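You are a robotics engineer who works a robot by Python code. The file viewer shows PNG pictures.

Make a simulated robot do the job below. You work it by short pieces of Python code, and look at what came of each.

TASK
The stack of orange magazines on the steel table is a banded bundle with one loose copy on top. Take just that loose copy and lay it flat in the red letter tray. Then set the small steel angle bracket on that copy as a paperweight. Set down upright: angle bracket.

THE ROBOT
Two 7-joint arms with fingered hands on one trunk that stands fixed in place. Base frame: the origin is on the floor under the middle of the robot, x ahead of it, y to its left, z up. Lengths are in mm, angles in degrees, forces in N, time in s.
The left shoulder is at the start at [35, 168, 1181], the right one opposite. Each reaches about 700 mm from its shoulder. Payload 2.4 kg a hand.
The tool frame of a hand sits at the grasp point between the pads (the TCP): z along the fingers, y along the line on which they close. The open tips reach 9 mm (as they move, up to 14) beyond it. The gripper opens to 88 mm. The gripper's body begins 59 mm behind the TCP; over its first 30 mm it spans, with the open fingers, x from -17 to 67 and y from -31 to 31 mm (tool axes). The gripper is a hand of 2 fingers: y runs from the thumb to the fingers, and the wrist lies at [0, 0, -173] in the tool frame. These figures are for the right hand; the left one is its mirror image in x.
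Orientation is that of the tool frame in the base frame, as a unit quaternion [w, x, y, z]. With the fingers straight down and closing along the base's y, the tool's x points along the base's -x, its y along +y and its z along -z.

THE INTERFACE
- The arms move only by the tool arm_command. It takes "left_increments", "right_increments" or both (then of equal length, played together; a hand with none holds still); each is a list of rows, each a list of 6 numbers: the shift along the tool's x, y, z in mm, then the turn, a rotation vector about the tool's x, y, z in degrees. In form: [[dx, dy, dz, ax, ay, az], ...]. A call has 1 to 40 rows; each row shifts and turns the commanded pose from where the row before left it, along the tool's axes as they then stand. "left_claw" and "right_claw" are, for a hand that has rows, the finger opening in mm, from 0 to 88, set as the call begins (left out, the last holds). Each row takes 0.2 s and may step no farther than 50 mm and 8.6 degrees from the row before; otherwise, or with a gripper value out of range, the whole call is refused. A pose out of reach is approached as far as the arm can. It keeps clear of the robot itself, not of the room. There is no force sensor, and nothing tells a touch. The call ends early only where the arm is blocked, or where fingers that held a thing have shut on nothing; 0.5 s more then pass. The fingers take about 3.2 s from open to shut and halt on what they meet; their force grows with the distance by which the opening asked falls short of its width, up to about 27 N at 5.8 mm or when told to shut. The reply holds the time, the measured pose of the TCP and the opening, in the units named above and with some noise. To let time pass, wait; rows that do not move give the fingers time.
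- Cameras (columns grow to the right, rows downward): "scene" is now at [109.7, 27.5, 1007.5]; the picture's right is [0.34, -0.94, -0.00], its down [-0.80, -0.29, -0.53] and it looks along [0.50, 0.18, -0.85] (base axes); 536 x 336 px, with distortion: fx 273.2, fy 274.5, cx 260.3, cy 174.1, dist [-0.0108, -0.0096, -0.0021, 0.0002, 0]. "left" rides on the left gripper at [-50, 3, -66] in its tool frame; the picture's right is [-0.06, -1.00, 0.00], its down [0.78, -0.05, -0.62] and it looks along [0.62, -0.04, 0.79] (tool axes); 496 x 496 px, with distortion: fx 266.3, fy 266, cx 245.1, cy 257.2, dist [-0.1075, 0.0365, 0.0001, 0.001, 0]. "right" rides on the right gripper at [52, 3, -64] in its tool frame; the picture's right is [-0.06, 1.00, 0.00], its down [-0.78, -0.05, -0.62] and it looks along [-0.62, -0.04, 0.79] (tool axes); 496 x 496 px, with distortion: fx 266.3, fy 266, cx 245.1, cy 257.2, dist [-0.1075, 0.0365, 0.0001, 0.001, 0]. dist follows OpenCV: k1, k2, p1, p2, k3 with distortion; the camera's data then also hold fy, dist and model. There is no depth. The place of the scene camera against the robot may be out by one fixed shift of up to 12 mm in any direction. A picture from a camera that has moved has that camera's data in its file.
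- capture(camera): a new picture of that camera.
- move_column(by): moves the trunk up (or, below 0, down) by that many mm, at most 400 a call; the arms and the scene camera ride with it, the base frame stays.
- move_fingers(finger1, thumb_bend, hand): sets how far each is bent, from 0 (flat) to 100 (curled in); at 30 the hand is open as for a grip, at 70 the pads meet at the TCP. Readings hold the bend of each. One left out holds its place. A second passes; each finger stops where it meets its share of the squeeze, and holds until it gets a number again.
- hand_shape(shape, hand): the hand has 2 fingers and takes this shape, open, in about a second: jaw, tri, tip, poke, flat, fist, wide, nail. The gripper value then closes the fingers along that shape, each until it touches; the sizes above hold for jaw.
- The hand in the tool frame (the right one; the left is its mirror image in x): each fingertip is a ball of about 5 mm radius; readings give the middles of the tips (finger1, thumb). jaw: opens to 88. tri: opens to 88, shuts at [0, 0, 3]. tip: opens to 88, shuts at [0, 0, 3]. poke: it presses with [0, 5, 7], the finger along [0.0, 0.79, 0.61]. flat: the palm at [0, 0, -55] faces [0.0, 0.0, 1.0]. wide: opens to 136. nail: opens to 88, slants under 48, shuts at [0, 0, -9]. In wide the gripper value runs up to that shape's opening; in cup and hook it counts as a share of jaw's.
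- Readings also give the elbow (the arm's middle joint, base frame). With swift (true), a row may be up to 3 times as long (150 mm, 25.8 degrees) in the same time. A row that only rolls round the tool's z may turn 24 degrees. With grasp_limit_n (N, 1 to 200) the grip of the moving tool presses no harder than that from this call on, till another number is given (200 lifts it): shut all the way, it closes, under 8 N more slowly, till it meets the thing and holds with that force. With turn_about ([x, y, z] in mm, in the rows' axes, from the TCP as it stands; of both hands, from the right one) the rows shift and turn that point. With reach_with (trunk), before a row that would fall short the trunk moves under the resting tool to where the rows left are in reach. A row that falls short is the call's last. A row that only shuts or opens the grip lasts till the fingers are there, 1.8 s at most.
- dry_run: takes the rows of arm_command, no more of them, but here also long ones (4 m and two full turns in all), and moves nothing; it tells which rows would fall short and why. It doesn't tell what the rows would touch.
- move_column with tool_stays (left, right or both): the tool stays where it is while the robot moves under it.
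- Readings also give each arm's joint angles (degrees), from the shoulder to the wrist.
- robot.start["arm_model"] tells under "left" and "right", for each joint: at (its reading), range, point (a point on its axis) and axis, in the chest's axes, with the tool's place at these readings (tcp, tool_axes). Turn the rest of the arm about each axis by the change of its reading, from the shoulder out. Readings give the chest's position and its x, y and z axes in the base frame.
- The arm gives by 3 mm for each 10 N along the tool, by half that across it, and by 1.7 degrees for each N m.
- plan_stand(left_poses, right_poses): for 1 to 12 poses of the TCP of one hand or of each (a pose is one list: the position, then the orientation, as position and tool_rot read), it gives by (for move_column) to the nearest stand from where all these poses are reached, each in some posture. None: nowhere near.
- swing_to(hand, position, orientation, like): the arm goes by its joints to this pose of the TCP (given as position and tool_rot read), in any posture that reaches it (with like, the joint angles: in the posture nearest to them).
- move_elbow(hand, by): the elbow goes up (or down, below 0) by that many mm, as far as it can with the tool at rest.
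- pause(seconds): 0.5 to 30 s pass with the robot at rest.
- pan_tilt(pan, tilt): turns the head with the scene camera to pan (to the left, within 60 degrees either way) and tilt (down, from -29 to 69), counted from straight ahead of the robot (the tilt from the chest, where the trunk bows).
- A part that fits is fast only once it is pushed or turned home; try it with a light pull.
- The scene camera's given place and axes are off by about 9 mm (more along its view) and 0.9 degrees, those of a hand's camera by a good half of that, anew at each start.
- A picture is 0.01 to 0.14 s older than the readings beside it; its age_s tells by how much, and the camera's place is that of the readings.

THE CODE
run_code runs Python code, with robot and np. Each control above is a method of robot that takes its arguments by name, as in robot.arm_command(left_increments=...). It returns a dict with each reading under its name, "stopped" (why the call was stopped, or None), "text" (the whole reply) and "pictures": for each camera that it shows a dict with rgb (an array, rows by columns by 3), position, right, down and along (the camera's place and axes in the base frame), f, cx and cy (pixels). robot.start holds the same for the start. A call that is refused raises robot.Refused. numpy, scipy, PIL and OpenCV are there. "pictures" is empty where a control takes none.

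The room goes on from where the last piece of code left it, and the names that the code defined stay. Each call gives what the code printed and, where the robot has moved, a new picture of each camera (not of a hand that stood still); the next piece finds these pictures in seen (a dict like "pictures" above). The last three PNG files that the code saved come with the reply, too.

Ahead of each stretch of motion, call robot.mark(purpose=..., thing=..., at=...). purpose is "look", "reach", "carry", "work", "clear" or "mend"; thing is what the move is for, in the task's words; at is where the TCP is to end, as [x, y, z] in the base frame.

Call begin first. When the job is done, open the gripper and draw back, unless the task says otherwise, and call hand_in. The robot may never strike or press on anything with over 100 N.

Request:
begin()

```text
The code runs in /workdir/runs/start0.
time: 0.0
left_position: [305.6, 223.4, 761.5]
left_tool_rot: [-0.001, -0.001, 1.0, 0.0]
left_gripper_width: 87.7
left_shape: jaw
left_bend: [30.0, 30.0]
left_fingertips: [[-0.4, 48.4, 3.1], [-0.1, -51.1, 2.7]]
left_joint angles: [24.5, 52.5, -54.1, 102.6, -131.4, 75.2, -47.4]
left_elbow: [117.8, 368.8, 1016.4]
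right_position: [386.1, -356.1, 858.0]
right_tool_rot: [-0.001, 0.0, 1.0, -0.001]
right_gripper_width: 88.4
right_shape: jaw
right_bend: [30.0, 30.0]
right_fingertips: [[0.4, 49.2, 4.1], [-0.1, -49.5, 2.3]]
right_joint angles: [35.9, 58.6, -38.1, 84.1, 64.2, -86.1, -76.6]
right_elbow: [136.9, -389.7, 1060.2]
trunk travel left (down, up): [-410.0, 440.0]
chest position: [18.0, -0.3, 1181.1]
chest axes: [[0.9981, 0.0, -0.0618], [0.0, 1.0, 0.0003], [0.0618, -0.0003, 0.9981]]
head pan, tilt: [19.8, 57.9]
at 0 s; pictures: scene, right, left
```

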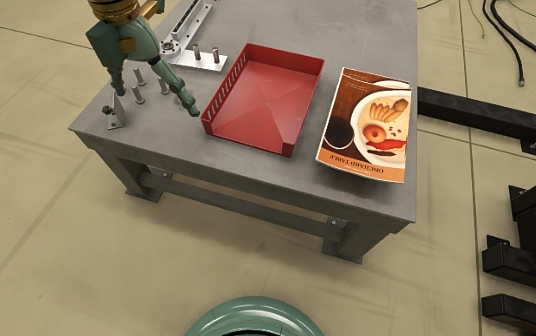

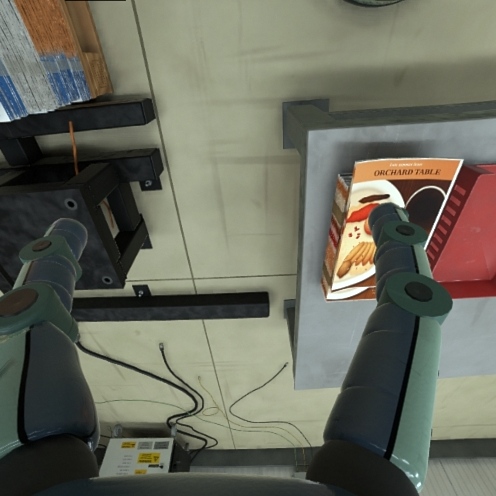

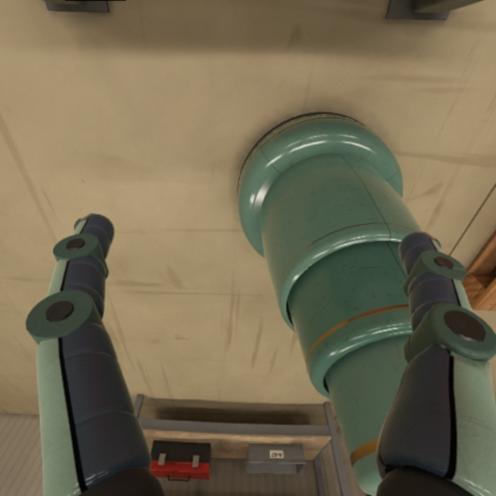

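```python
from PIL import Image
import cv2
st=robot.start
print(st.keys())
for k,p in st['pictures'].items():
    print(k,{a:b for a,b in p.items() if a!='rgb'})
print(st['arm_model'])
def up(p,name,box=None,s=3):
    im=Image.fromarray(np.asarray(p['rgb']).astype('uint8'))
    if box: im=im.crop(box)
    im=im.resize((int(im.width*s),int(im.height*s)),Image.LANCZOS); im.save(name)
P0=st['pictures']
up(P0['scene'],'a.png',s=3)
up(P0['right'],'b.png',box=(290,120,496,340),s=5)
```

```text
dict_keys(['stopped', 'text', 'time', 'left_position', 'left_tool_rot', 'left_gripper_width', 'left_shape', 'left_bend', 'left_fingertips', 'left_joint angles', 'left_elbow', 'right_position', 'right_tool_rot', 'right_gripper_width', 'right_shape', 'right_bend', 'right_fingertips', 'right_joint angles', 'right_elbow', 'trunk travel left (down, up)', 'chest position', 'chest axes', 'head pan, tilt', 'pictures', 'arm_model'])
scene {'position': array([ 109.7,   27.5, 1007.5]), 'right': array([ 0.3389, -0.9408, -0.0012]), 'down': array([-0.7987, -0.287 , -0.5289]), 'along': array([ 0.4972,  0.1802, -0.8487]), 'f': 273.2, 'cx': 260.3, 'cy': 174.1, 'fy': 274.5, 'dist': array([-0.0108, -0.0096, -0.0021,  0.0002,  0.    ]), 'model': 'radial', 'age_s': 0.02}
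right {'position': array([ 334.7, -353.3,  924.2]), 'right': array([0.0612, 0.9981, 0.0016]), 'down': array([ 0.7851, -0.0492,  0.6175]), 'along': array([ 0.6164, -0.0365, -0.7866]), 'f': 266.3, 'cx': 245.1, 'cy': 257.2, 'fy': 266.0, 'dist': array([-1.075e-01,  3.650e-02,  1.000e-04,  1.000e-03,  0.000e+00]), 'model': 'radial', 'age_s': 0.023}
left {'position': array([355.7, 226.8, 826.6]), 'right': array([ 0.0608, -0.9982, -0.0016]), 'down': array([-0.7837, -0.0488,  0.6193]), 'along': array([-0.6182, -0.0364, -0.7852]), 'f': 266.3, 'cx': 245.1, 'cy': 257.2, 'fy': 266.0, 'dist': array([-1.075e-01,  3.650e-02,  1.000e-04,  1.000e-03,  0.000e+00]), 'model': 'radial', 'age_s': 0.02}
{'left': {'at': [24.55, 52.47, -54.05, 102.61, -131.4, 75.24, -47.42], 'range': [[-66.0, 170.0], [-23.0, 147.0], [-147.0, 147.0], [2.0, 144.0], [-164.0, 164.0], [-115.0, 115.0], [-172.0, 172.0]], 'point': [[16.8, 104.1, 0.2], [16.8, 168.2, 0.2], [37.5, 232.5, -44.7], [107.7, 369.0, -158.8], [177.3, 335.1, -192.3], [300.7, 224.0, -227.8], [304.2, 224.0, -282.7]], 'axis': [[0.0, -1.0, 0.0003], [0.9085, 0.0001, 0.4178], [-0.2545, -0.7929, 0.5537], [-0.541, -0.3578, -0.7611], [-0.7267, 0.6544, 0.2089], [0.6753, 0.7363, 0.0427], [-0.0635, 0.0003, 0.998]], 'slides': [False, False, False, False, False, False, False], 'tcp': [311.7, 223.9, -400.5], 'tool_axes': [[-0.998, 0.0001, -0.0635], [0.0001, 1.0, -0.0003], [0.0635, -0.0003, -0.998]]}, 'right': {'at': [35.92, 58.65, -38.1, 84.12, 64.2, -86.14, -76.56], 'range': [[-66.0, 170.0], [-23.0, 147.0], [-147.0, 147.0], [2.0, 144.0], [-164.0, 164.0], [-115.0, 115.0], [-172.0, 172.0]], 'point': [[16.8, -103.4, 0.3], [16.8, -167.5, 0.3], [41.7, -236.7, -33.8], [125.7, -389.6, -112.3], [209.1, -395.3, -124.4], [374.2, -355.9, -125.4], [377.6, -356.0, -180.2]],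 'axis': [[0.0, -1.0, 0.0003], [-0.8082, -0.0002, -0.5889], [0.3064, -0.8541, -0.4203], [0.103, -0.4092, 0.9066], [0.9727, 0.2319, -0.0058], [0.232, -0.9726, 0.0148], [0.0633, -0.0001, -0.998]], 'slides': [False, False, False, False, False, False, False], 'tcp': [385.1, -356.0, -298.1], 'tool_axes': [[-0.998, -0.0001, -0.0633], [-0.0001, 1.0, -0.0001], [0.0633, -0.0001, -0.998]]}}
at 0 s; pictures: a.png, b.png
```

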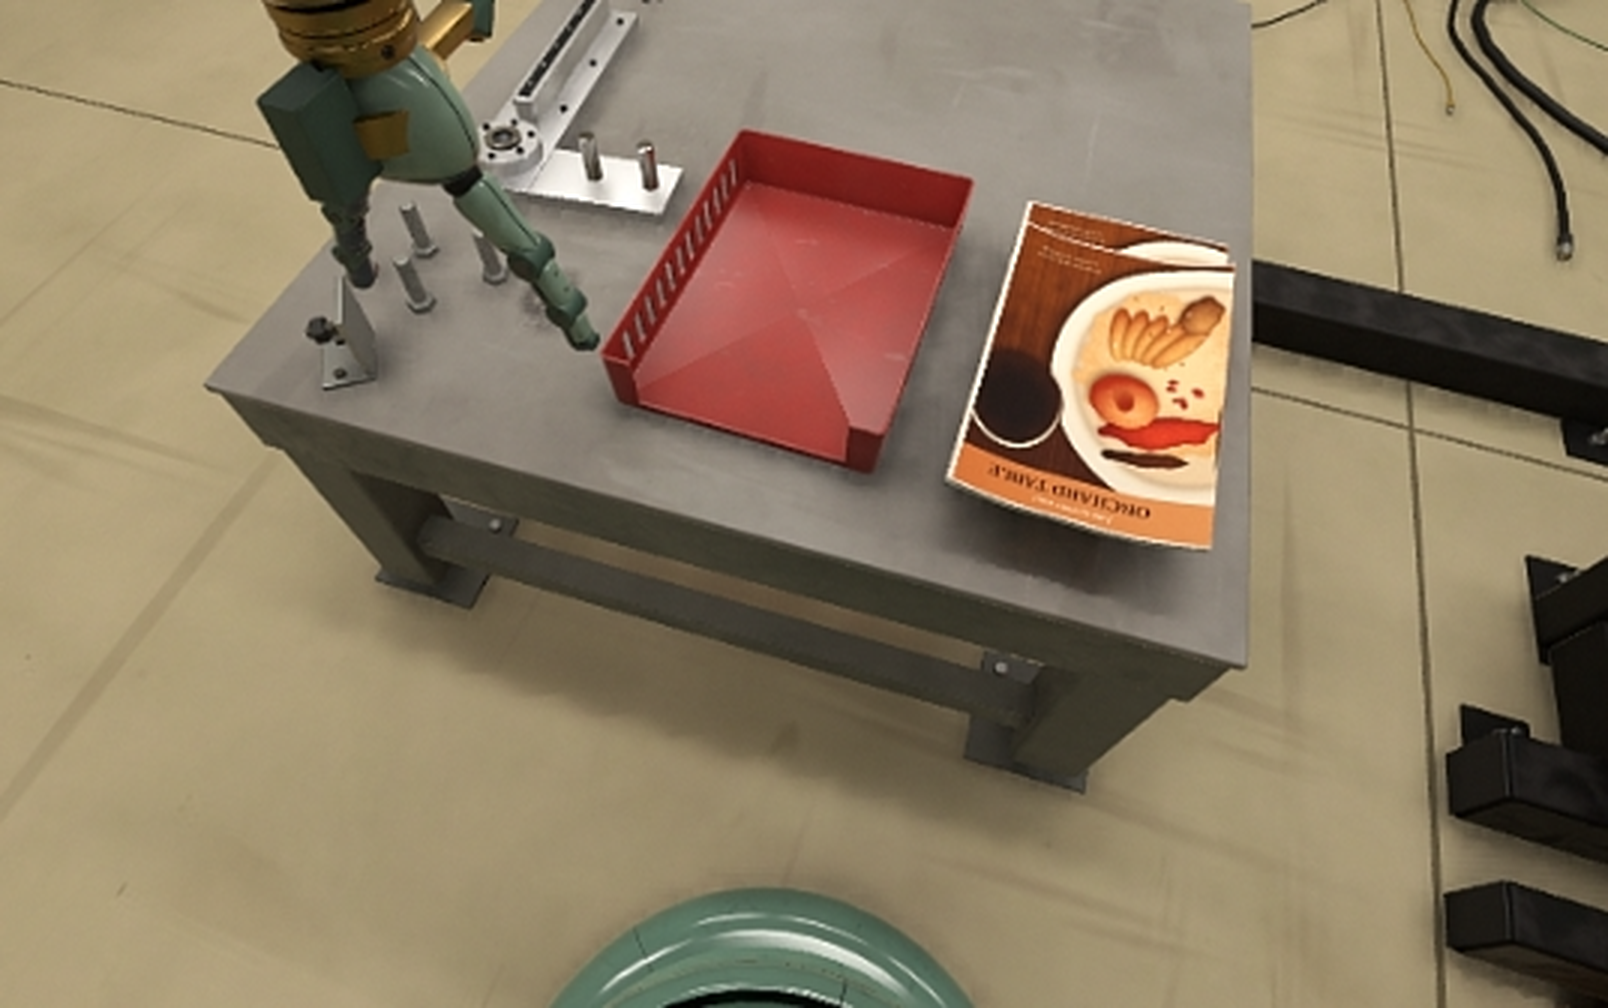

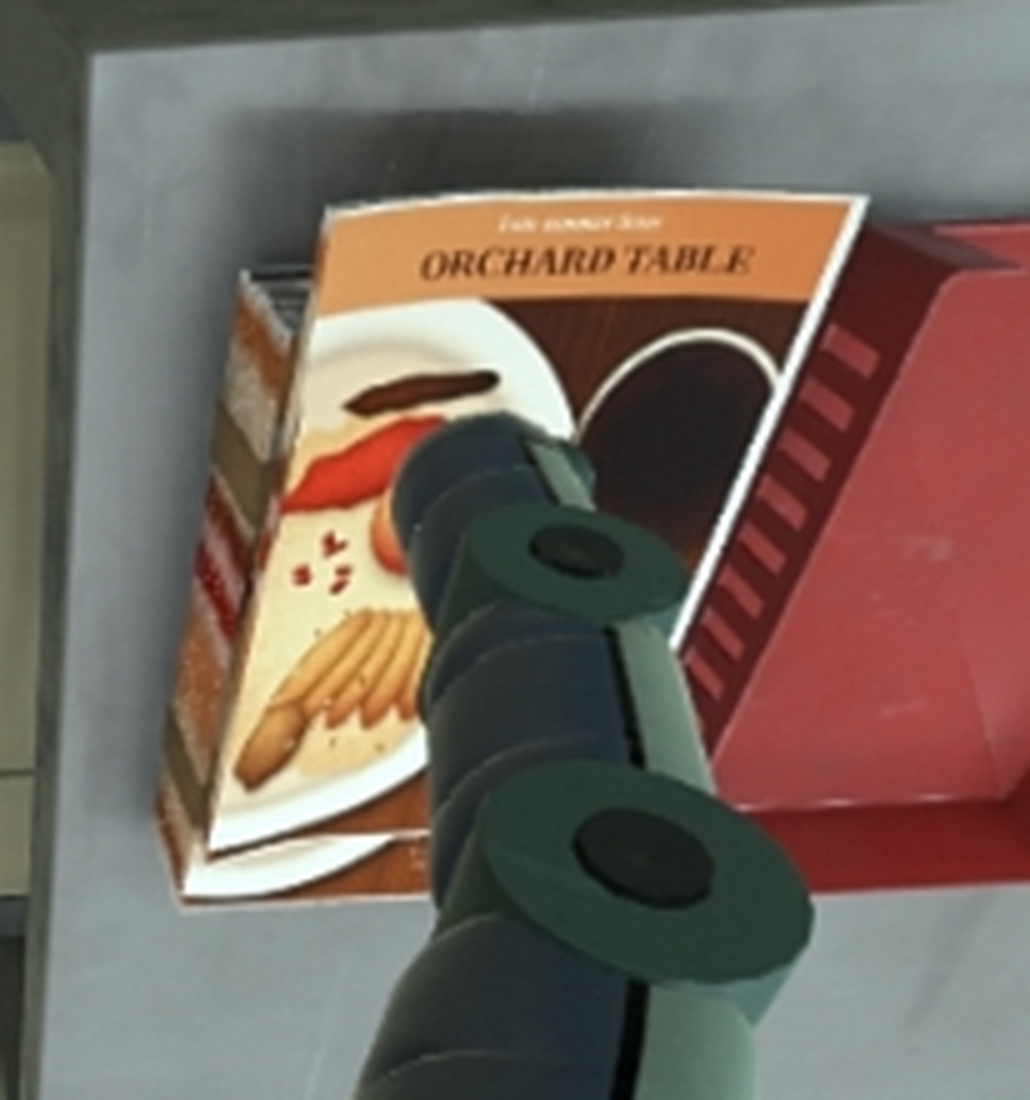

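```python
from scipy.spatial.transform import Rotation as Rot
np.set_printoptions(precision=1,suppress=True)
def KD(p): return np.array([[p['f'],0,p['cx']],[0,p.get('fy',p['f']),p['cy']],[0,0,1.]]),np.array(p['dist'],float)
def CR(p): return np.array([p['right'],p['down'],p['along']],float).T
def ray(p,uv):
    K,D=KD(p)
    n=cv2.undistortPointsIter(np.array([[uv]],float),K,D,None,None,(3,100,1e-9))[0,0]
    d=CR(p)@np.array([n[0],n[1],1]); return np.array(p['position'],float),d/np.linalg.norm(d)
def onz(p,uv,z):
    o,d=ray(p,uv); return o+d*(z-o[2])/d[2]
def tri(*obs):
    A=np.zeros((3,3));b=np.zeros(3);rs=[ray(p,uv) for p,uv in obs]
    for o,d in rs:
        M=np.eye(3)-np.outer(d,d);A+=M;b+=M@o
    x=np.linalg.solve(A,b)
    return x,[round(float(np.linalg.norm(np.cross(x-o,d))),1) for o,d in rs]
def proj(p,X):
    K,D=KD(p); X=np.atleast_2d(np.array(X,float)); c=(X-np.array(p['position']))@CR(p)
    return cv2.projectPoints(c,np.zeros(3),np.zeros(3),K,D)[0][:,0]
def U(x,y,s,ox=0,oy=0): return ((x+.5)/s-.5+ox,(y+.5)/s-.5+oy)
S=P0['scene'];R=P0['right']
for n,a,b in [('NL',(947,481),(868,197)),('NR',(1211,548),(329,208)),('FR',(1234,265),(209,855)),('BFR',(1228,246),(183,903)),('tabNR',(1246,667),(91,55)),('bean',(1102,455),(499,379)),('bean2',(1190,464),(343,406))]:
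    print(n,tri((S,U(*a,3)),(R,U(*b,5,290,120))))
up(S,'a.png',box=(60,50,200,160),s=9)
up(S,'b.png',box=(290,50,430,210),s=7)
up(S,'c.png',box=(190,30,340,170),s=7)
```

```text
NL (array([498.5,  28.9, 471.3]), [5.9, 5.9])
NR (array([ 495.3, -170.7,  481.9]), [8.5, 8.5])
FR (array([ 816.1, -166.9,  477.5]), [12.0, 12.0])
BFR (array([ 873.4, -167.4,  455.8]), [11.4, 11.4])
tabNR (array([ 460.3, -238.5,  394.9]), [6.4, 6.4])
bean (array([569.8, -84.9, 464.2]), [7.5, 7.5])
bean2 (array([ 573.1, -150. ,  476.6]), [8.1, 8.1])
at 0 s; pictures: a.png, b.png, c.png
```

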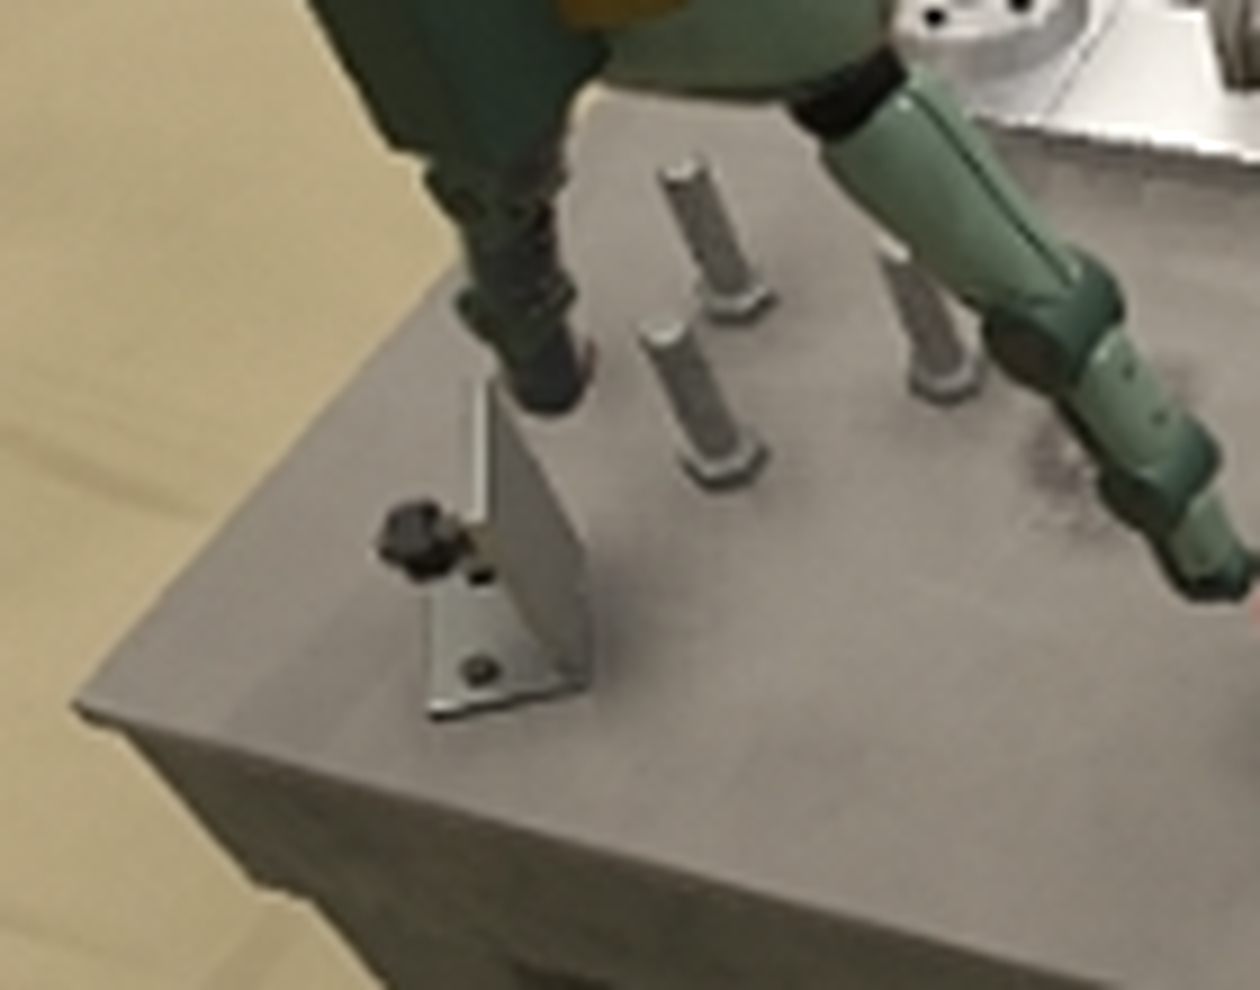

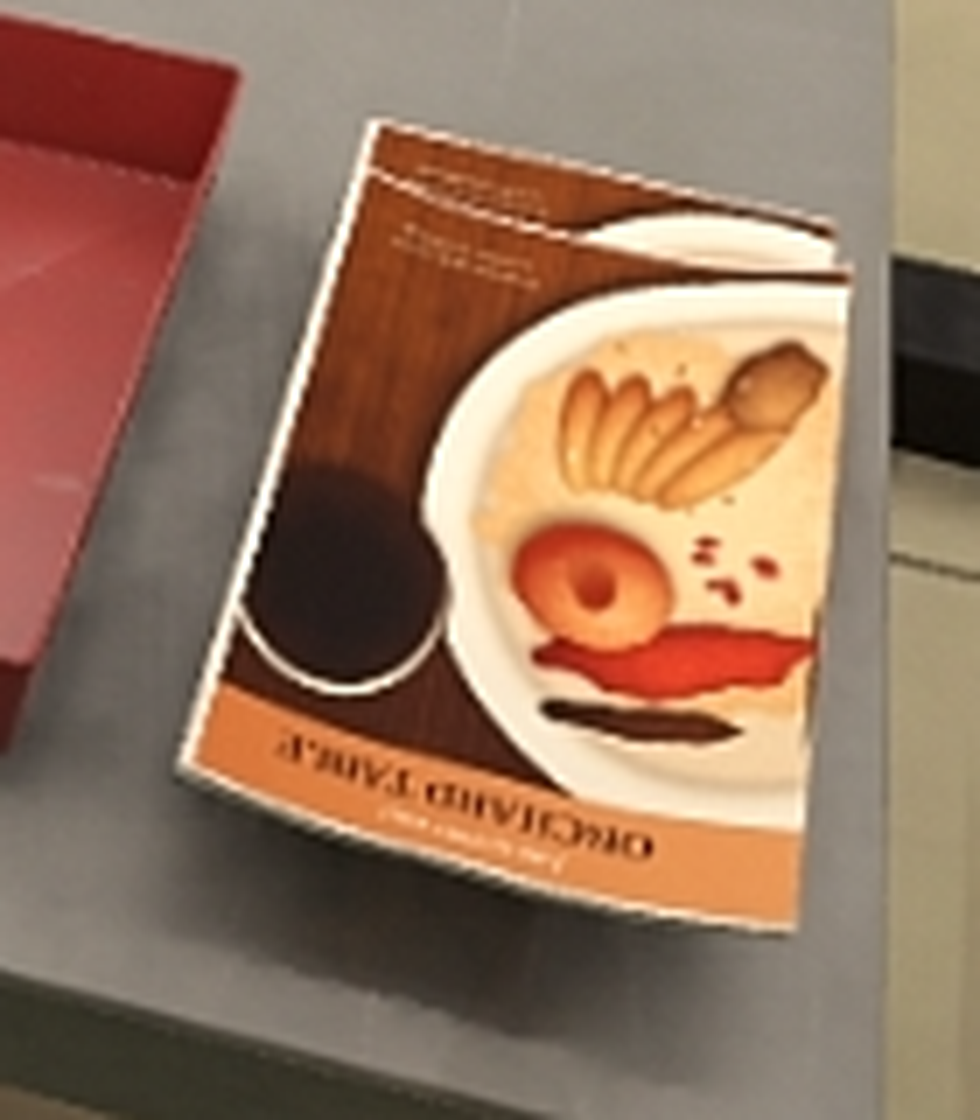

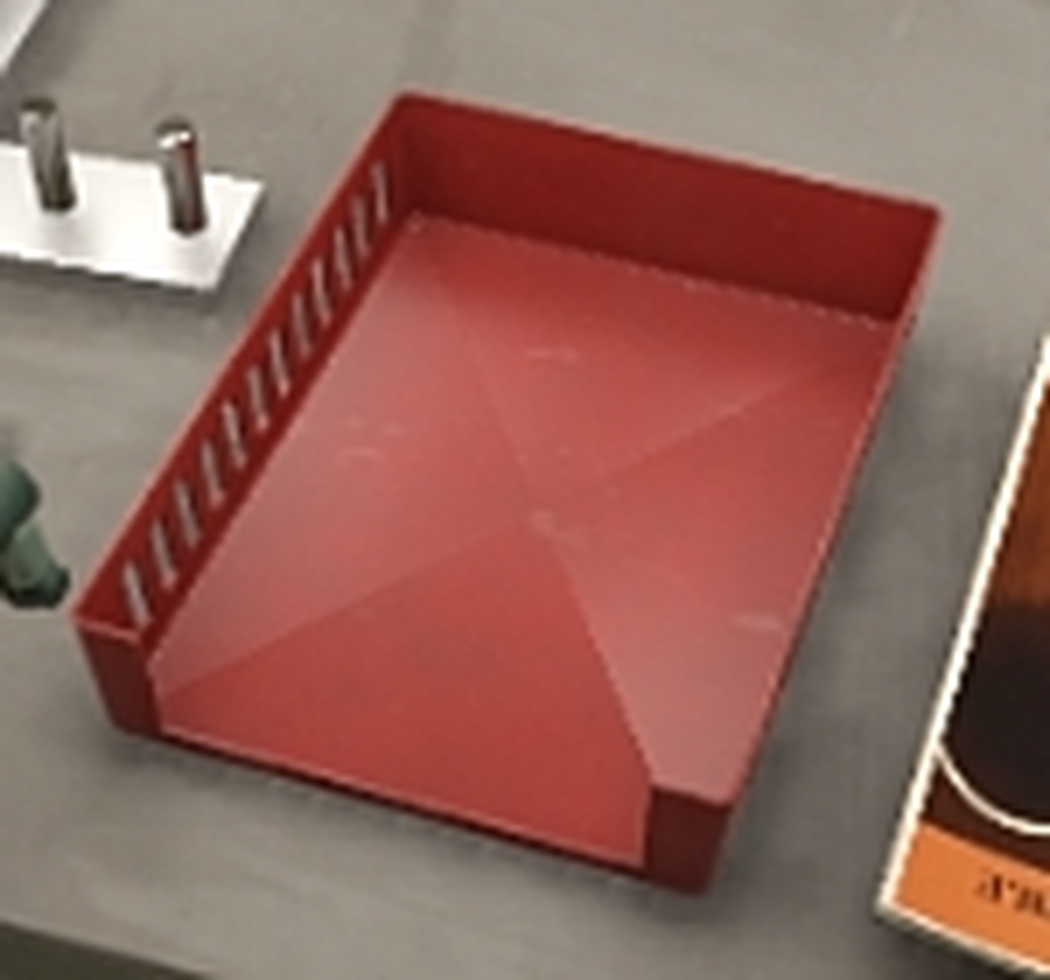

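```python
zt=398
for n,uv,z in [('tabNL',U(205,385,3),zt),('tabNR',U(1246,667,3),zt),
  ('trayNLb',U(115,728,7,190,30),zt),('trayNRb',U(708,892,7,190,30),zt),('openL',U(160,728,7,190,30),zt+5),('openR',U(642,868,7,190,30),zt+5),
  ('floorFL',U(415,213,7,190,30),zt+3),
  ('topNL',U(72,618,7,190,30),zt+65),('topNR',U(733,803,7,190,30),zt+65),('topFL',U(400,90,7,190,30),zt+65),('topFR',U(943,207,7,190,30),zt+65),
  ('br1',U(430,718,9,60,50),zt),('br2',U(588,688,9,60,50),zt),('br3',U(585,555,9,60,50),zt),('brT1',U(480,518,9,60,50),zt+70),('brT2',U(482,380,9,60,50),zt+70),('bolt',U(725,465,9,60,50),zt)]:
    print(n,onz(S,uv,z))
def q2R(q): return Rot.from_quat([q[1],q[2],q[3],q[0]]).as_matrix()
def R2q(M):
    q=Rot.from_matrix(M).as_quat(); return [float(q[3]),float(q[0]),float(q[1]),float(q[2])]
RL=q2R(st['left_tool_rot'])
tips=[np.array(st['left_position'])+RL@np.array(t) for t in st['left_fingertips']]
print(proj(S,tips),U(548,378,9,60,50),U(1215,570,9,60,50))
def horiz(pitch,yaw=0,fingerup=True):
    a=np.radians(pitch);b=np.radians(yaw)
    z=np.array([np.cos(a)*np.cos(b),np.cos(a)*np.sin(b),-np.sin(a)]);y=np.array([np.sin(a)*np.cos(b),np.sin(a)*np.sin(b),np.cos(a)])*(1 if fingerup else -1)
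    return np.array([np.cross(y,z),y,z]).T
def down(yaw): return Rot.from_euler('z',yaw,degrees=True).as_matrix()@np.diag([-1.,1,-1])
for fu in (True,False):
    rp=[[520,-70,465]+R2q(horiz(0,0,fu)),[440,-70,465]+R2q(horiz(0,0,fu)),[560,200,430]+R2q(horiz(7,0,fu)),[560,200,520]+R2q(horiz(0,0,fu))]
    lp=[[520,620,455]+R2q(down(30)),[660,210,470]+R2q(down(0))]
    print(fu,robot.plan_stand(right_poses=rp)['text'])
print(robot.plan_stand(left_poses=lp)['text'])
```

```text
tabNL [423.7 747.2 398. ]
tabNR [ 465. -235.  398.]
trayNLb [543.  351.5 398. ]
trayNRb [546.4  97.2 398. ]
openL [545.7 331.5 403. ]
openR [545.1 124.2 403. ]
floorFL [895.5 354.3 401. ]
topNL [540.6 356.5 463. ]
topNR [540.4  92.4 463. ]
topFL [899.9 361.3 463. ]
topFR [900.3  96.8 463. ]
br1 [459.2 632.5 398. ]
br2 [487.8 590.9 398. ]
br3 [538.4 627.1 398. ]
brT1 [491.5 598.  468. ]
brT2 [543.2 634.7 468. ]
bolt [591.9 605.8 398. ]
[[134.5 100.2]
 [203.6 119.4]] (120.44444444444444, 91.55555555555556) (194.55555555555554, 112.88888888888889)
True by: None
False by: None
by: None
at 0 s; pictures: scene
```

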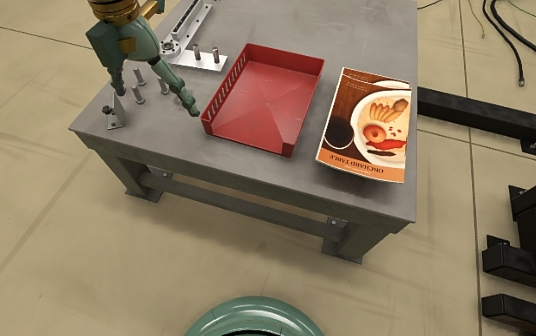

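```python
for fu in (True,False):
    for ps in [[520,-70,465]+R2q(horiz(0,0,fu)),[440,-70,465]+R2q(horiz(0,0,fu)),[560,200,430]+R2q(horiz(7,0,fu)),[560,200,520]+R2q(horiz(0,0,fu))]:
        print(fu,ps[:3],'R',robot.plan_stand(right_poses=[ps])['text'],'L',robot.plan_stand(left_poses=[ps])['text'])
for ps in lp+[[600,210,480]+R2q(down(0)),[500,600,490]+R2q(down(30)),[520,620,455]+R2q(horiz(45,35)@Rot.from_euler('z',90,degrees=True).as_matrix())]: print(ps[:3],robot.plan_stand(left_poses=[ps])['text'])
def avg(cam,n=6):
    ps=[robot.capture(camera=cam)['pictures'][cam] for _ in range(n)]
    p=dict(ps[0]); p['rgb']=np.mean([np.asarray(q['rgb'],float) for q in ps],0)
    for k in('position','right','down','along'): p[k]=np.mean([q[k] for q in ps],0)
    return p
S0=avg('scene');R0=avg('right');L0=avg('left')
up(S0,'a.png',box=(300,190,536,336),s=6)
up(R0,'b.png',box=(100,80,340,340),s=5)
up(S0,'c.png',box=(60,0,220,210),s=6)
```

```text
True [520, -70, 465] R by: None L by: -400.0
True [440, -70, 465] R by: -300.0 L by: -400.0
True [560, 200, 430] R by: None L by: -400.0
True [560, 200, 520] R by: None L by: -400.0
False [520, -70, 465] R by: -400.0 L by: -400.0
False [440, -70, 465] R by: -400.0 L by: -400.0
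False [560, 200, 430] R by: None L by: -400.0
False [560, 200, 520] R by: None L by: -400.0
[520, 620, 455] by: None
[660, 210, 470] by: None
[600, 210, 480] by: None
[500, 600, 490] by: None
[520, 620, 455] by: None
at 0 s; pictures: scene, a.png, b.png, c.png
```

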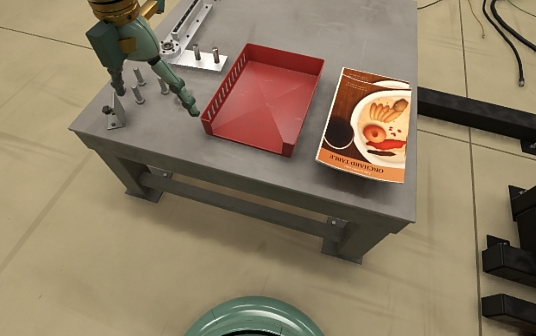

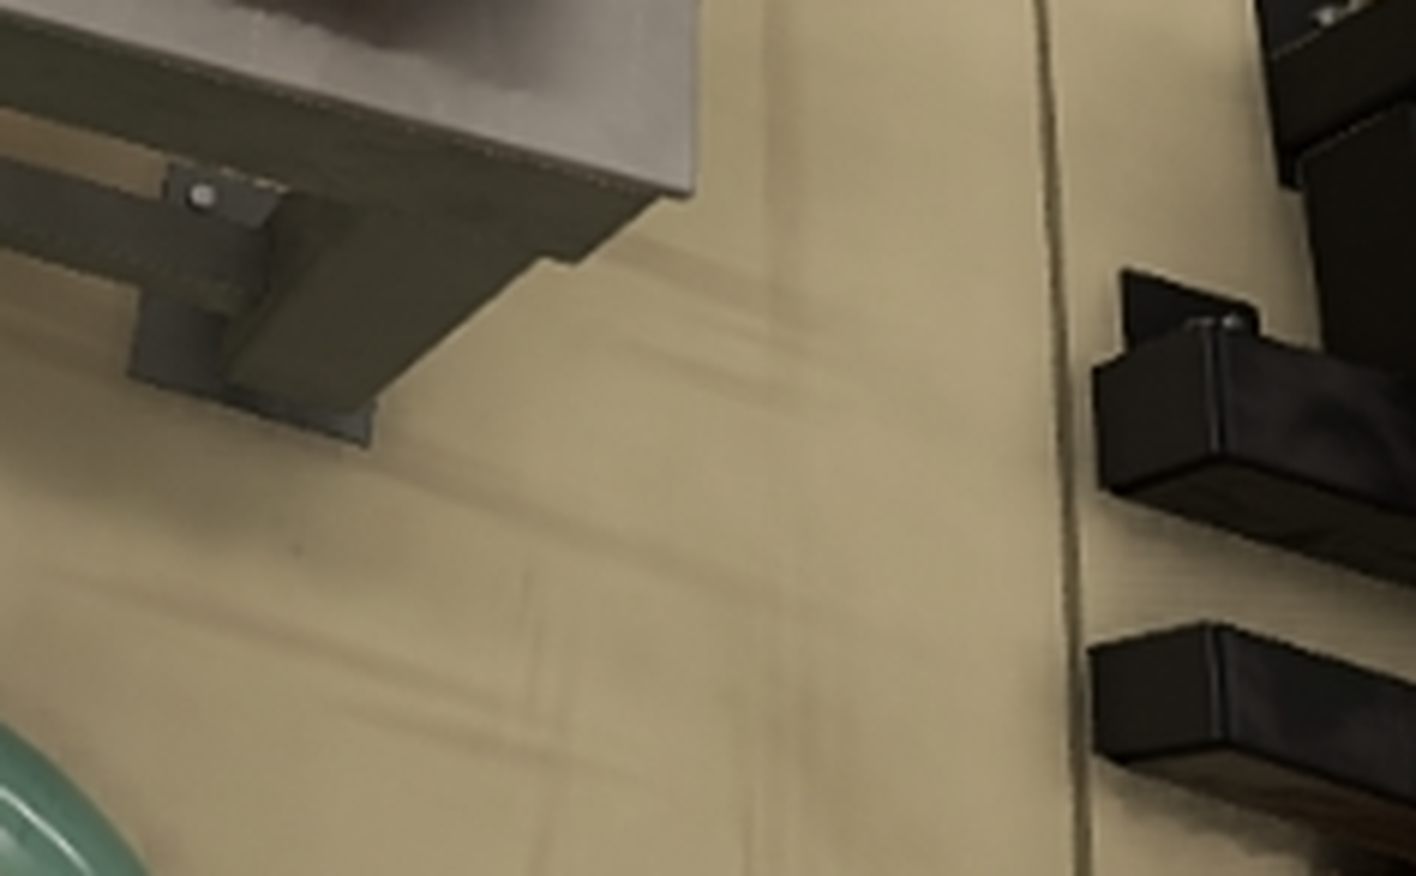

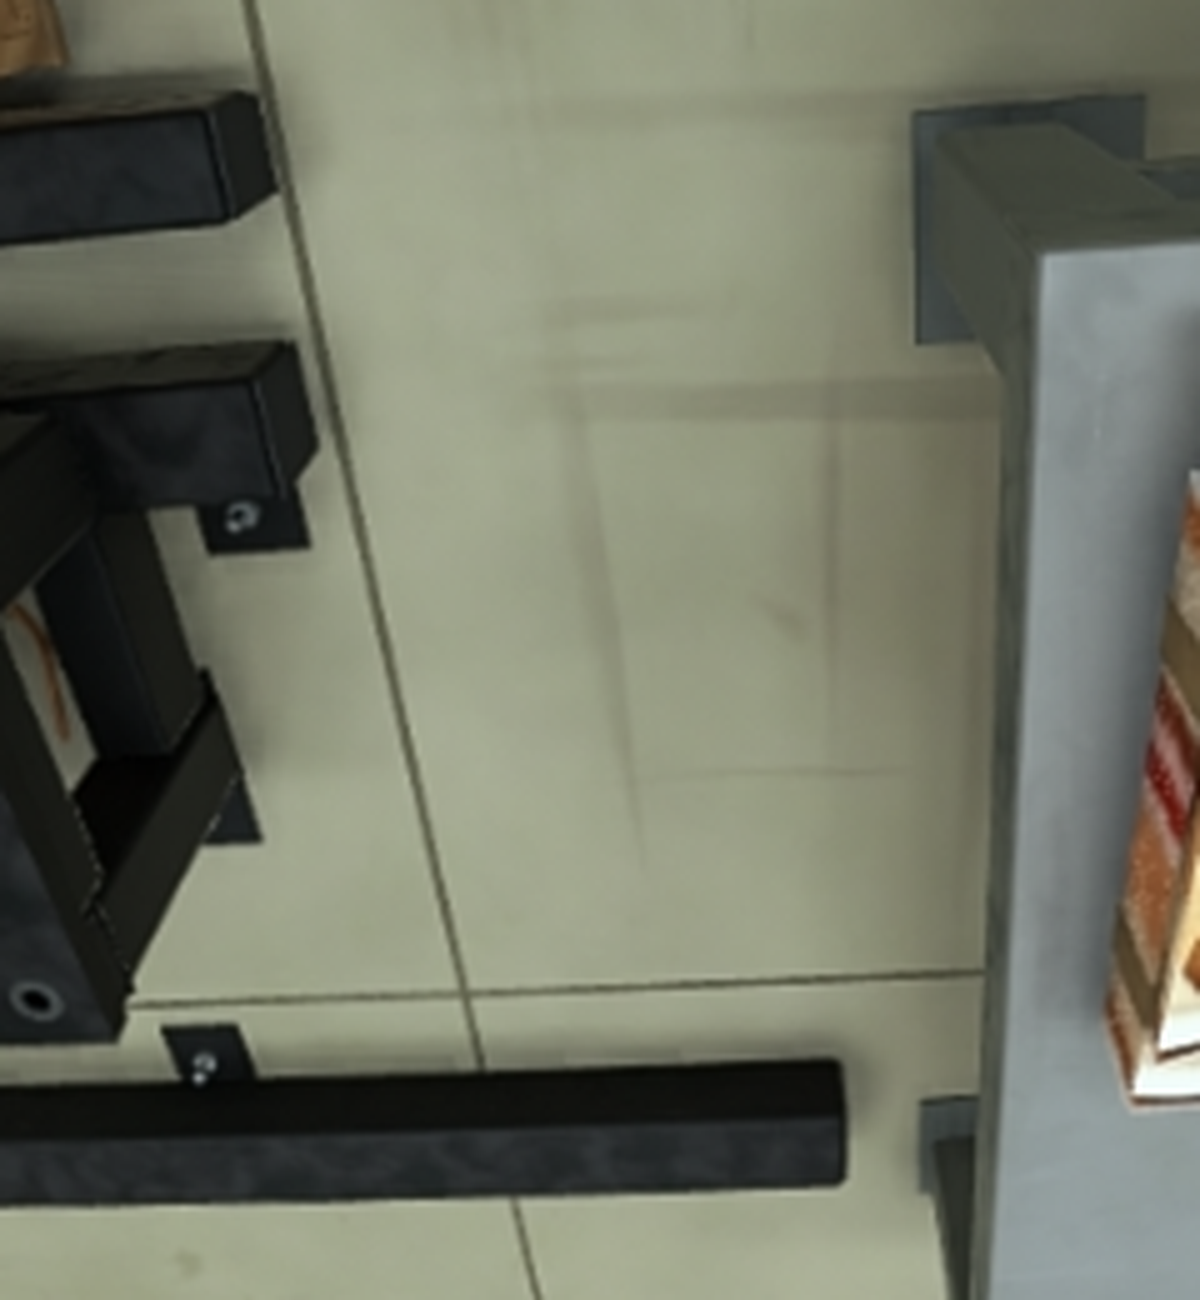

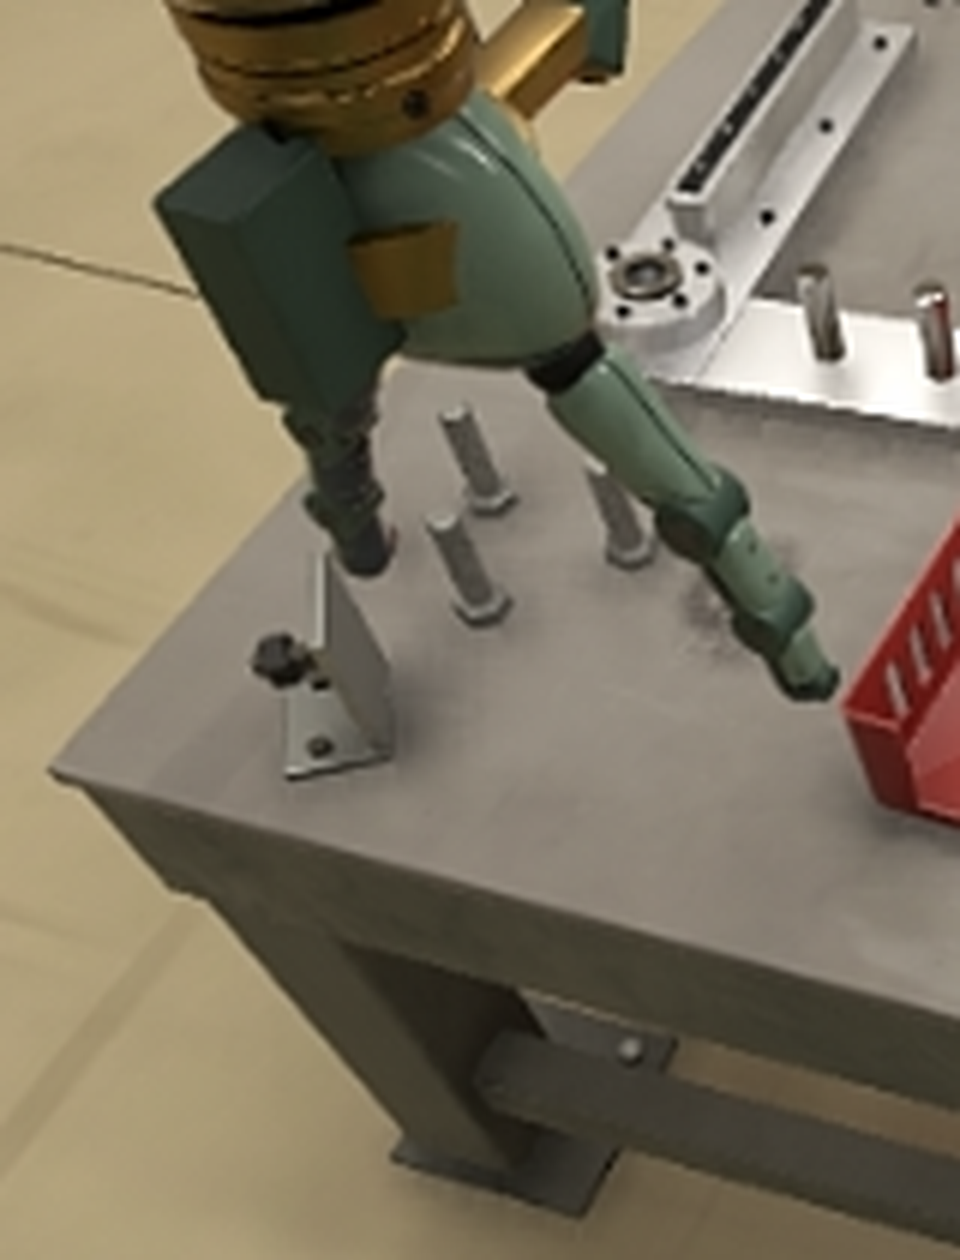

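```python
from scipy.optimize import least_squares
V={'S0':('scene',S0),'R0':('right',R0),'L0':('left',L0)}
OBS={}  # name -> {view:uv}
ZC={}; KNOWN={}
def add(n,v,uv): OBS.setdefault(n,{})[v]=uv
s6=lambda x,y:U(x,y,6,300,190); r5=lambda x,y:U(x,y,5,100,80)
for n,a,b in [('fRR',(370,443),(914,112)),('fRL',(128,374),(1143,96)),('tabNR',(692,190),(1042,254)),('tab1',(1121,269),(311,547)),('bm1',(1222,455),(253,378)),('bm2',(1225,742),(207,111)),('bm3',(1213,626),(228,222))]:
    add(n,'S0',s6(*a));add(n,'R0',r5(*b))
add('cross','S0',U(1415,428,3));add('cross','R0',r5(466,993));ZC['cross']=(0,1)
s7=lambda x,y:U(x,y,7,290,50)
for n,a,b in [('NL',(178,768),(868,197)),('NR',(798,931),(329,208)),('FR',(852,268),(209,855)),('BFR',(836,221),(183,905)),('bean',(541,710),(499,379)),('bean2',(745,731),(343,406)),('dot',(766,568),(302,575))]:
    add(n,'S0',s7(*a));add(n,'R0',U(*b,5,290,120))
for n in('fRR','fRL','tab1'): ZC[n]=(7,4)
add('tipF0','S0',U(362,550,6,60,0));add('tipT0','S0',U(812,678,6,60,0));KNOWN['tipF0']=(tips[0],1.5);KNOWN['tipT0']=(tips[1],1.5)
CAMS=['scene','right','left']
ERR={c:np.zeros(6) for c in CAMS}
def fix(p,cam,e=None):
    e=ERR[cam] if e is None else e
    M=CR(p);u,_,vt=np.linalg.svd(M);M=u@vt
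    q=dict(p);q['position']=np.array(p['position'])+M@e[:3];M2=M@Rot.from_rotvec(np.radians(e[3:])).as_matrix()
    q['right'],q['down'],q['along']=M2.T;return q
PT={}
def solve(show=True):
    names=[n for n in OBS if len(OBS[n])>1 or n in KNOWN or n in ZC]
    x0=[ERR[c] for c in CAMS]
    for n in names:
        o=[(fix(V[v][1],V[v][0]),uv) for v,uv in OBS[n].items()]
        x0.append(KNOWN[n][0] if n in KNOWN else tri(*o)[0] if len(o)>1 else onz(*o[0],ZC[n][0]))
    def res(x,det=False):
        e={c:x[6*i:6*i+6] for i,c in enumerate(CAMS)};r=[];d={}
        r+=list(e['scene']/[8,8,10,.6,.6,.6])
        for c in CAMS[1:]: r+=list(e[c]/[2.5,2.5,3.5,.3,.3,.3])
        F={v:fix(p,c,e[c]) for v,(c,p) in V.items()}
        X=x[18:].reshape(-1,3)
        for v in V:
            idx=[i for i,n in enumerate(names) if v in OBS[n]]
            if not idx: continue
            rr=proj(F[v],X[idx])-np.array([OBS[names[i]][v] for i in idx]);r+=list(rr.ravel()/.5)
            for i,q in zip(idx,rr): d.setdefault(names[i],{})[v]=round(float(np.linalg.norm(q)),1)
        for i,n in enumerate(names):
            if n in ZC: r.append((X[i,2]-ZC[n][0])/ZC[n][1])
            if n in KNOWN: r+=list((X[i]-KNOWN[n][0])/KNOWN[n][1])
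        return d if det else np.array(r)
    s=least_squares(res,np.concatenate(x0),loss='soft_l1',f_scale=2,x_scale='jac')
    for i,c in enumerate(CAMS): ERR[c]=s.x[6*i:6*i+6];print(c,np.round(ERR[c],2).tolist())
    d=res(s.x,True);sd=np.sqrt(np.diag(np.linalg.inv(s.jac.T@s.jac)))[18:].reshape(-1,3)
    for i,n in enumerate(names):
        PT[n]=s.x[18+3*i:21+3*i]
        if show: print(n,PT[n],'sd',sd[i],d[n])
solve()
up(L0,'a.png',box=(30,0,130,40),s=8);up(L0,'b.png',box=(370,0,470,40),s=8)
```

```text
scene [4.61, 4.37, 15.59, -0.41, 0.54, 0.52]
right [2.16, 1.73, -3.39, -0.03, 0.25, 0.09]
left [0.0, 0.0, 0.0, -0.0, -0.0, -0.0]
fRR [ 454.  -237.7    7.9] sd [4.8 4.2 3.5] {'S0': 0.1, 'R0': 0.1}
fRL [450.3 -94.6   5. ] sd [4.7 4.  3.6] {'S0': 0.4, 'R0': 0.3}
tabNR [ 454.  -237.   401.1] sd [3.7 2.9 4.1] {'S0': 0.3, 'R0': 0.3}
tab1 [ 716.1 -677.3    4.6] sd [6.4 6.3 3.9] {'S0': 0.4, 'R0': 0.4}
bm1 [ 563.4 -655.2   98.7] sd [5.8 6.1 7.4] {'S0': 0.1, 'R0': 0.1}
bm2 [ 412.2 -643.7   98.6] sd [5.2 5.8 7.4] {'S0': 0.2, 'R0': 0.2}
bm3 [ 473.5 -651.3   86.8] sd [5.5 6.  7.5] {'S0': 0.1, 'R0': 0.1}
cross [1172.7 -645.8    0.1] sd [9.  7.2 1. ] {'S0': 0.3, 'R0': 0.3}
NL [489.1  22.1 483.7] sd [3.6 2.7 3.5] {'S0': 0.5, 'R0': 0.4}
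NR [ 487.2 -171.4  487.3] sd [3.7 2.7 3.8] {'S0': 0.5, 'R0': 0.4}
FR [ 793.7 -171.1  489.1] sd [5.8 3.3 4.4] {'S0': 0.6, 'R0': 0.5}
BFR [ 849.6 -171.3  468.7] sd [6.3 3.5 4.7] {'S0': 0.2, 'R0': 0.2}
bean [559.  -88.3 473.7] sd [4.  2.8 3.8] {'S0': 0.3, 'R0': 0.2}
bean2 [ 563.5 -151.2  483. ] sd [4.  2.8 3.9] {'S0': 0.1, 'R0': 0.0}
dot [ 639.6 -153.   481.3] sd [4.5 2.9 4. ] {'S0': 0.2, 'R0': 0.2}
tipF0 [305.9 272.6 759.2] sd [1.3 1.4 1.4] {'S0': 0.1}
tipT0 [305.6 170.8 757.7] sd [1.3 1.4 1.4] {'S0': 0.2}
at 0 s; pictures: a.png, b.png
```

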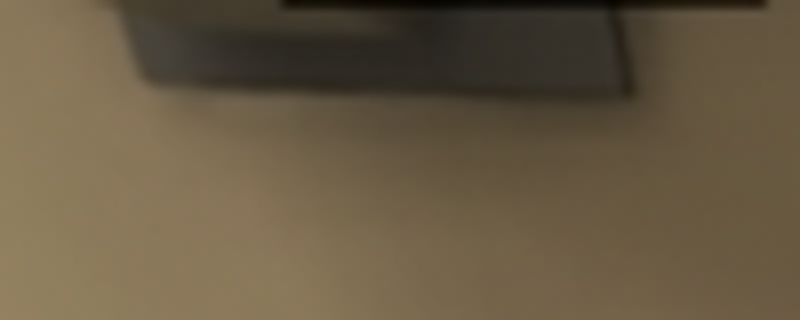

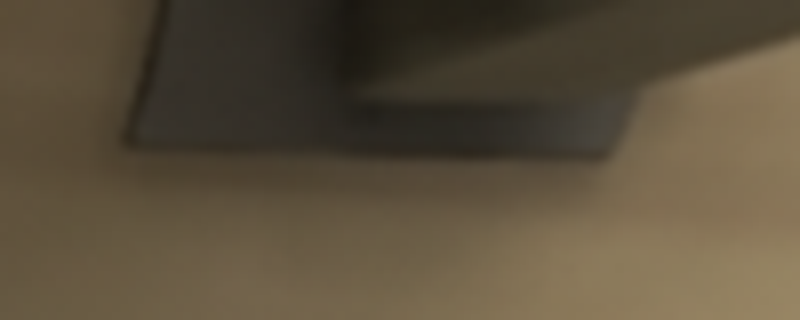

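```python
add('fLL','L0',U(146,81,8,30,0));add('fLR','L0',U(630,96,8,30,0));add('fRL','L0',U(127,144,8,370,0));add('fRR','L0',U(608,156,8,370,0))
add('fLL','S0',U(390,1159,6,60,0));add('fLR','S0',U(581,1215,6,60,0));ZC['fLL']=ZC['fLR']=(7,4)
solve()
Sx=fix(S0,'scene');zt=PT['tabNR'][2]
for n,uv,z in [('tabNL',U(47,770,6,60,0),zt),
  ('trayNLb',U(115,728,7,190,30),zt),('trayNRb',U(708,892,7,190,30),zt),('openL',U(160,728,7,190,30),zt+5),('openR',U(642,868,7,190,30),zt+5),
  ('floorFL',U(415,213,7,190,30),zt+3),
  ('topNL',U(72,618,7,190,30),zt+65),('topNR',U(733,803,7,190,30),zt+65),('topFL',U(400,90,7,190,30),zt+65),('topFR',U(943,207,7,190,30),zt+65),
  ('br1',U(430,718,9,60,50),zt),('br2',U(588,688,9,60,50),zt),('br3',U(585,555,9,60,50),zt),('brT1',U(480,518,9,60,50),zt+70),('brT2',U(482,380,9,60,50),zt+70),('bolt',U(725,465,9,60,50),zt)]:
    print(n,onz(Sx,uv,z))
Rz=lambda a:Rot.from_euler('z',a,degrees=True).as_matrix()
for pos,yaw in(([505,595,455],35),([650,215,460],0)):
  for pitch in(20,30,40,50,60,70):
    print(pos,pitch,[robot.plan_stand(left_poses=[pos+R2q(horiz(pitch,yaw)@Rz(r))])['text'] for r in(90,-90)])
```

```text
scene [3.32, 4.09, 17.51, -0.3, 0.73, 0.31]
right [2.06, 3.06, -2.79, -0.28, 0.18, 0.0]
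left [-0.97, 1.17, 1.36, -0.29, -0.41, -0.02]
fRR [ 459.8 -239.7    7.3] sd [4.1 3.7 3.1] {'S0': 0.1, 'R0': 0.2, 'L0': 0.2}
fRL [455.  -96.5   4.6] sd [3.9 3.4 3.1] {'S0': 0.4, 'R0': 0.4, 'L0': 0.1}
tabNR [ 457.9 -237.9  400.2] sd [3.2 2.6 3.8] {'S0': 0.4, 'R0': 0.3}
tab1 [ 722.7 -680.3    5. ] sd [5.8 5.7 3.8] {'S0': 0.3, 'R0': 0.3}
bm1 [ 568.6 -657.2  100.3] sd [5.2 5.8 7.2] {'S0': 0.1, 'R0': 0.1}
bm2 [ 417.3 -645.6   99.9] sd [4.5 5.4 7. ] {'S0': 0.2, 'R0': 0.2}
bm3 [ 478.6 -653.2   88.2] sd [4.8 5.6 7.2] {'S0': 0.1, 'R0': 0.1}
cross [1182.6 -649.3    0.1] sd [8.3 6.3 1. ] {'S0': 0.3, 'R0': 0.4}
NL [492.7  22.4 482.3] sd [3.1 2.3 3.2] {'S0': 0.6, 'R0': 0.4}
NR [ 490.9 -171.7  486.3] sd [3.1 2.4 3.4] {'S0': 0.5, 'R0': 0.4}
FR [ 799.  -171.1  488.9] sd [5.2 2.9 4.1] {'S0': 0.6, 'R0': 0.5}
BFR [ 855.2 -171.3  468.6] sd [5.7 3.1 4.4] {'S0': 0.1, 'R0': 0.1}
bean [563.  -88.3 472.6] sd [3.4 2.4 3.5] {'S0': 0.3, 'R0': 0.2}
bean2 [ 567.6 -151.4  482.2] sd [3.5 2.5 3.5] {'S0': 0.1, 'R0': 0.1}
dot [ 644.  -153.1  480.7] sd [4.  2.6 3.7] {'S0': 0.2, 'R0': 0.2}
tipF0 [306.  272.2 758.9] sd [1.2 1.3 1.3] {'S0': 0.1}
tipT0 [305.7 170.9 757.9] sd [1.2 1.4 1.4] {'S0': 0.2}
fLL [424.2 709.    6.6] sd [4.4 5.  3.9] {'S0': 0.2, 'L0': 0.1}
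fLR [429.2 565.    7.7] sd [4.1 4.2 3.8] {'S0': 0.2, 'L0': 0.1}
tabNL [422.9 708.1 400.2]
trayNLb [535.4 328.  400.2]
trayNRb [537.5  83.5 400.2]
openL [537.7 308.7 405.2]
openR [536.3 109.5 405.2]
floorFL [873.5 326.5 403.2]
topNL [531.3 331.9 465.2]
topNR [530.1  79.3 465.2]
topFL [874.3 332.2 465.2]
topFR [875.2  79.5 465.2]
br1 [456.5 597.  400.2]
br2 [483.6 557.2 400.2]
br3 [532.2 590.9 400.2]
brT1 [485.3 561.5 470.2]
brT2 [534.6 595.5 470.2]
bolt [583.3 570.  400.2]
[505, 595, 455] 20 ['by: -400.0', 'by: -400.0']
[505, 595, 455] 30 ['by: -400.0', 'by: -400.0']
[505, 595, 455] 40 ['by: None', 'by: None']
[505, 595, 455] 50 ['by: None', 'by: None']
[505, 595, 455] 60 ['by: None', 'by: None']
[505, 595, 455] 70 ['by: None', 'by: None']
[650, 215, 460] 20 ['by: -400.0', 'by: -400.0']
[650, 215, 460] 30 ['by: -400.0', 'by: -400.0']
[650, 215, 460] 40 ['by: -400.0', 'by: -400.0']
[650, 215, 460] 50 ['by: -400.0', 'by: -400.0']
[650, 215, 460] 60 ['by: -400.0', 'by: -400.0']
[650, 215, 460] 70 ['by: None', 'by: None']
at 0 s; pictures: scene
```

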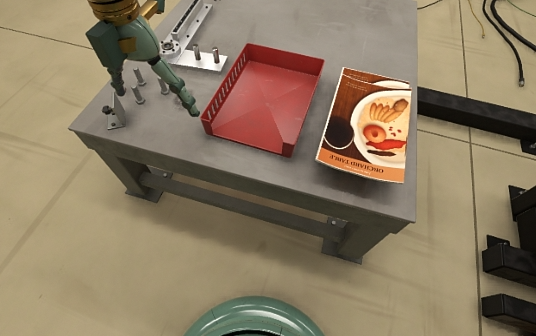

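```python
robot.mark(purpose="reach",thing="loose copy",at=[306,223,491])
r=robot.move_column(by=-270); print(r['text'])
if not r['stopped']:
    S1=avg('scene');R1=avg('right')
    r=robot.move_column(by=-130,tool_stays='left'); print(r['text'])
    r=robot.pan_tilt(pan=15,tilt=25); print(r['text'])
```

```text
time: 4.5
left_position: [305.2, 224.5, 490.8]
left_tool_rot: [-0.002, -0.001, 1.0, 0.0]
left_gripper_width: 87.7
left_shape: jaw
left_bend: [30.0, 30.0]
left_fingertips: [[-0.4, 48.4, 3.1], [-0.1, -51.1, 2.7]]
left_joint angles: [28.7, 58.5, -54.7, 112.4, -134.0, 73.2, -41.2]
left_elbow: [134.2, 383.6, 758.1]
right_position: [384.9, -355.2, 588.5]
right_tool_rot: [-0.003, 0.0, 1.0, 0.0]
right_gripper_width: 88.4
right_shape: jaw
right_bend: [30.0, 30.0]
right_fingertips: [[0.4, 49.2, 4.1], [0.1, -50.1, 3.0]]
right_joint angles: [32.7, 65.9, -29.7, 96.8, 66.4, -84.4, -71.9]
right_elbow: [141.4, -409.0, 798.3]
trunk travel left (down, up): [-140.0, 710.0]
chest position: [62.8, 0.2, 911.8]
chest axes: [[0.9709, 0.0001, -0.2393], [0.0, 1.0, 0.0003], [0.2393, -0.0003, 0.9709]]
head pan, tilt: [19.8, 46.0]
time: 7.0
left_position: [305.0, 224.1, 491.2]
left_tool_rot: [-0.001, -0.001, 1.0, 0.001]
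left_gripper_width: 87.7
left_shape: jaw
left_bend: [30.0, 30.0]
left_fingertips: [[-0.4, 48.4, 3.1], [-0.1, -51.1, 2.7]]
left_joint angles: [38.0, 75.0, -41.9, 140.7, -118.6, 86.0, -30.8]
left_elbow: [154.8, 422.9, 695.8]
right_position: [386.2, -356.1, 458.9]
right_tool_rot: [-0.002, 0.0, 1.0, 0.0]
right_gripper_width: 88.4
right_shape: jaw
right_bend: [30.0, 30.0]
right_fingertips: [[0.4, 49.2, 4.1], [0.1, -50.1, 3.0]]
right_joint angles: [30.0, 73.3, -25.2, 105.0, 69.4, -78.9, -68.0]
right_elbow: [149.4, -424.1, 689.9]
trunk travel left (down, up): [-10.0, 840.0]
chest position: [96.1, -1.0, 781.8]
chest axes: [[0.9272, 0.0001, -0.3746], [0.0, 1.0, 0.0002], [0.3746, -0.0002, 0.9272]]
head pan, tilt: [19.8, 45.9]
time: 8.2
left_position: [304.9, 224.0, 490.3]
left_tool_rot: [-0.002, -0.001, 1.0, 0.0]
left_gripper_width: 87.7
left_shape: jaw
left_bend: [30.0, 30.0]
left_fingertips: [[-0.4, 48.4, 3.1], [-0.1, -51.1, 2.7]]
left_joint angles: [37.9, 74.9, -42.0, 140.6, -118.7, 86.0, -30.8]
left_elbow: [156.3, 423.8, 696.2]
right_position: [385.8, -356.4, 458.5]
right_tool_rot: [-0.003, 0.0, 1.0, 0.0]
right_gripper_width: 88.4
right_shape: jaw
right_bend: [30.0, 30.0]
right_fingertips: [[0.4, 49.2, 4.1], [0.1, -50.1, 3.0]]
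right_joint angles: [30.0, 73.2, -25.2, 104.9, 69.4, -79.0, -68.1]
right_elbow: [149.4, -424.1, 689.9]
trunk travel left (down, up): [-10.0, 840.0]
chest position: [96.1, -1.0, 781.8]
chest axes: [[0.9272, 0.0001, -0.3746], [0.0, 1.0, 0.0002], [0.3746, -0.0002, 0.9272]]
head pan, tilt: [14.9, 24.9]
at 8 s; pictures: scene, right, left
```

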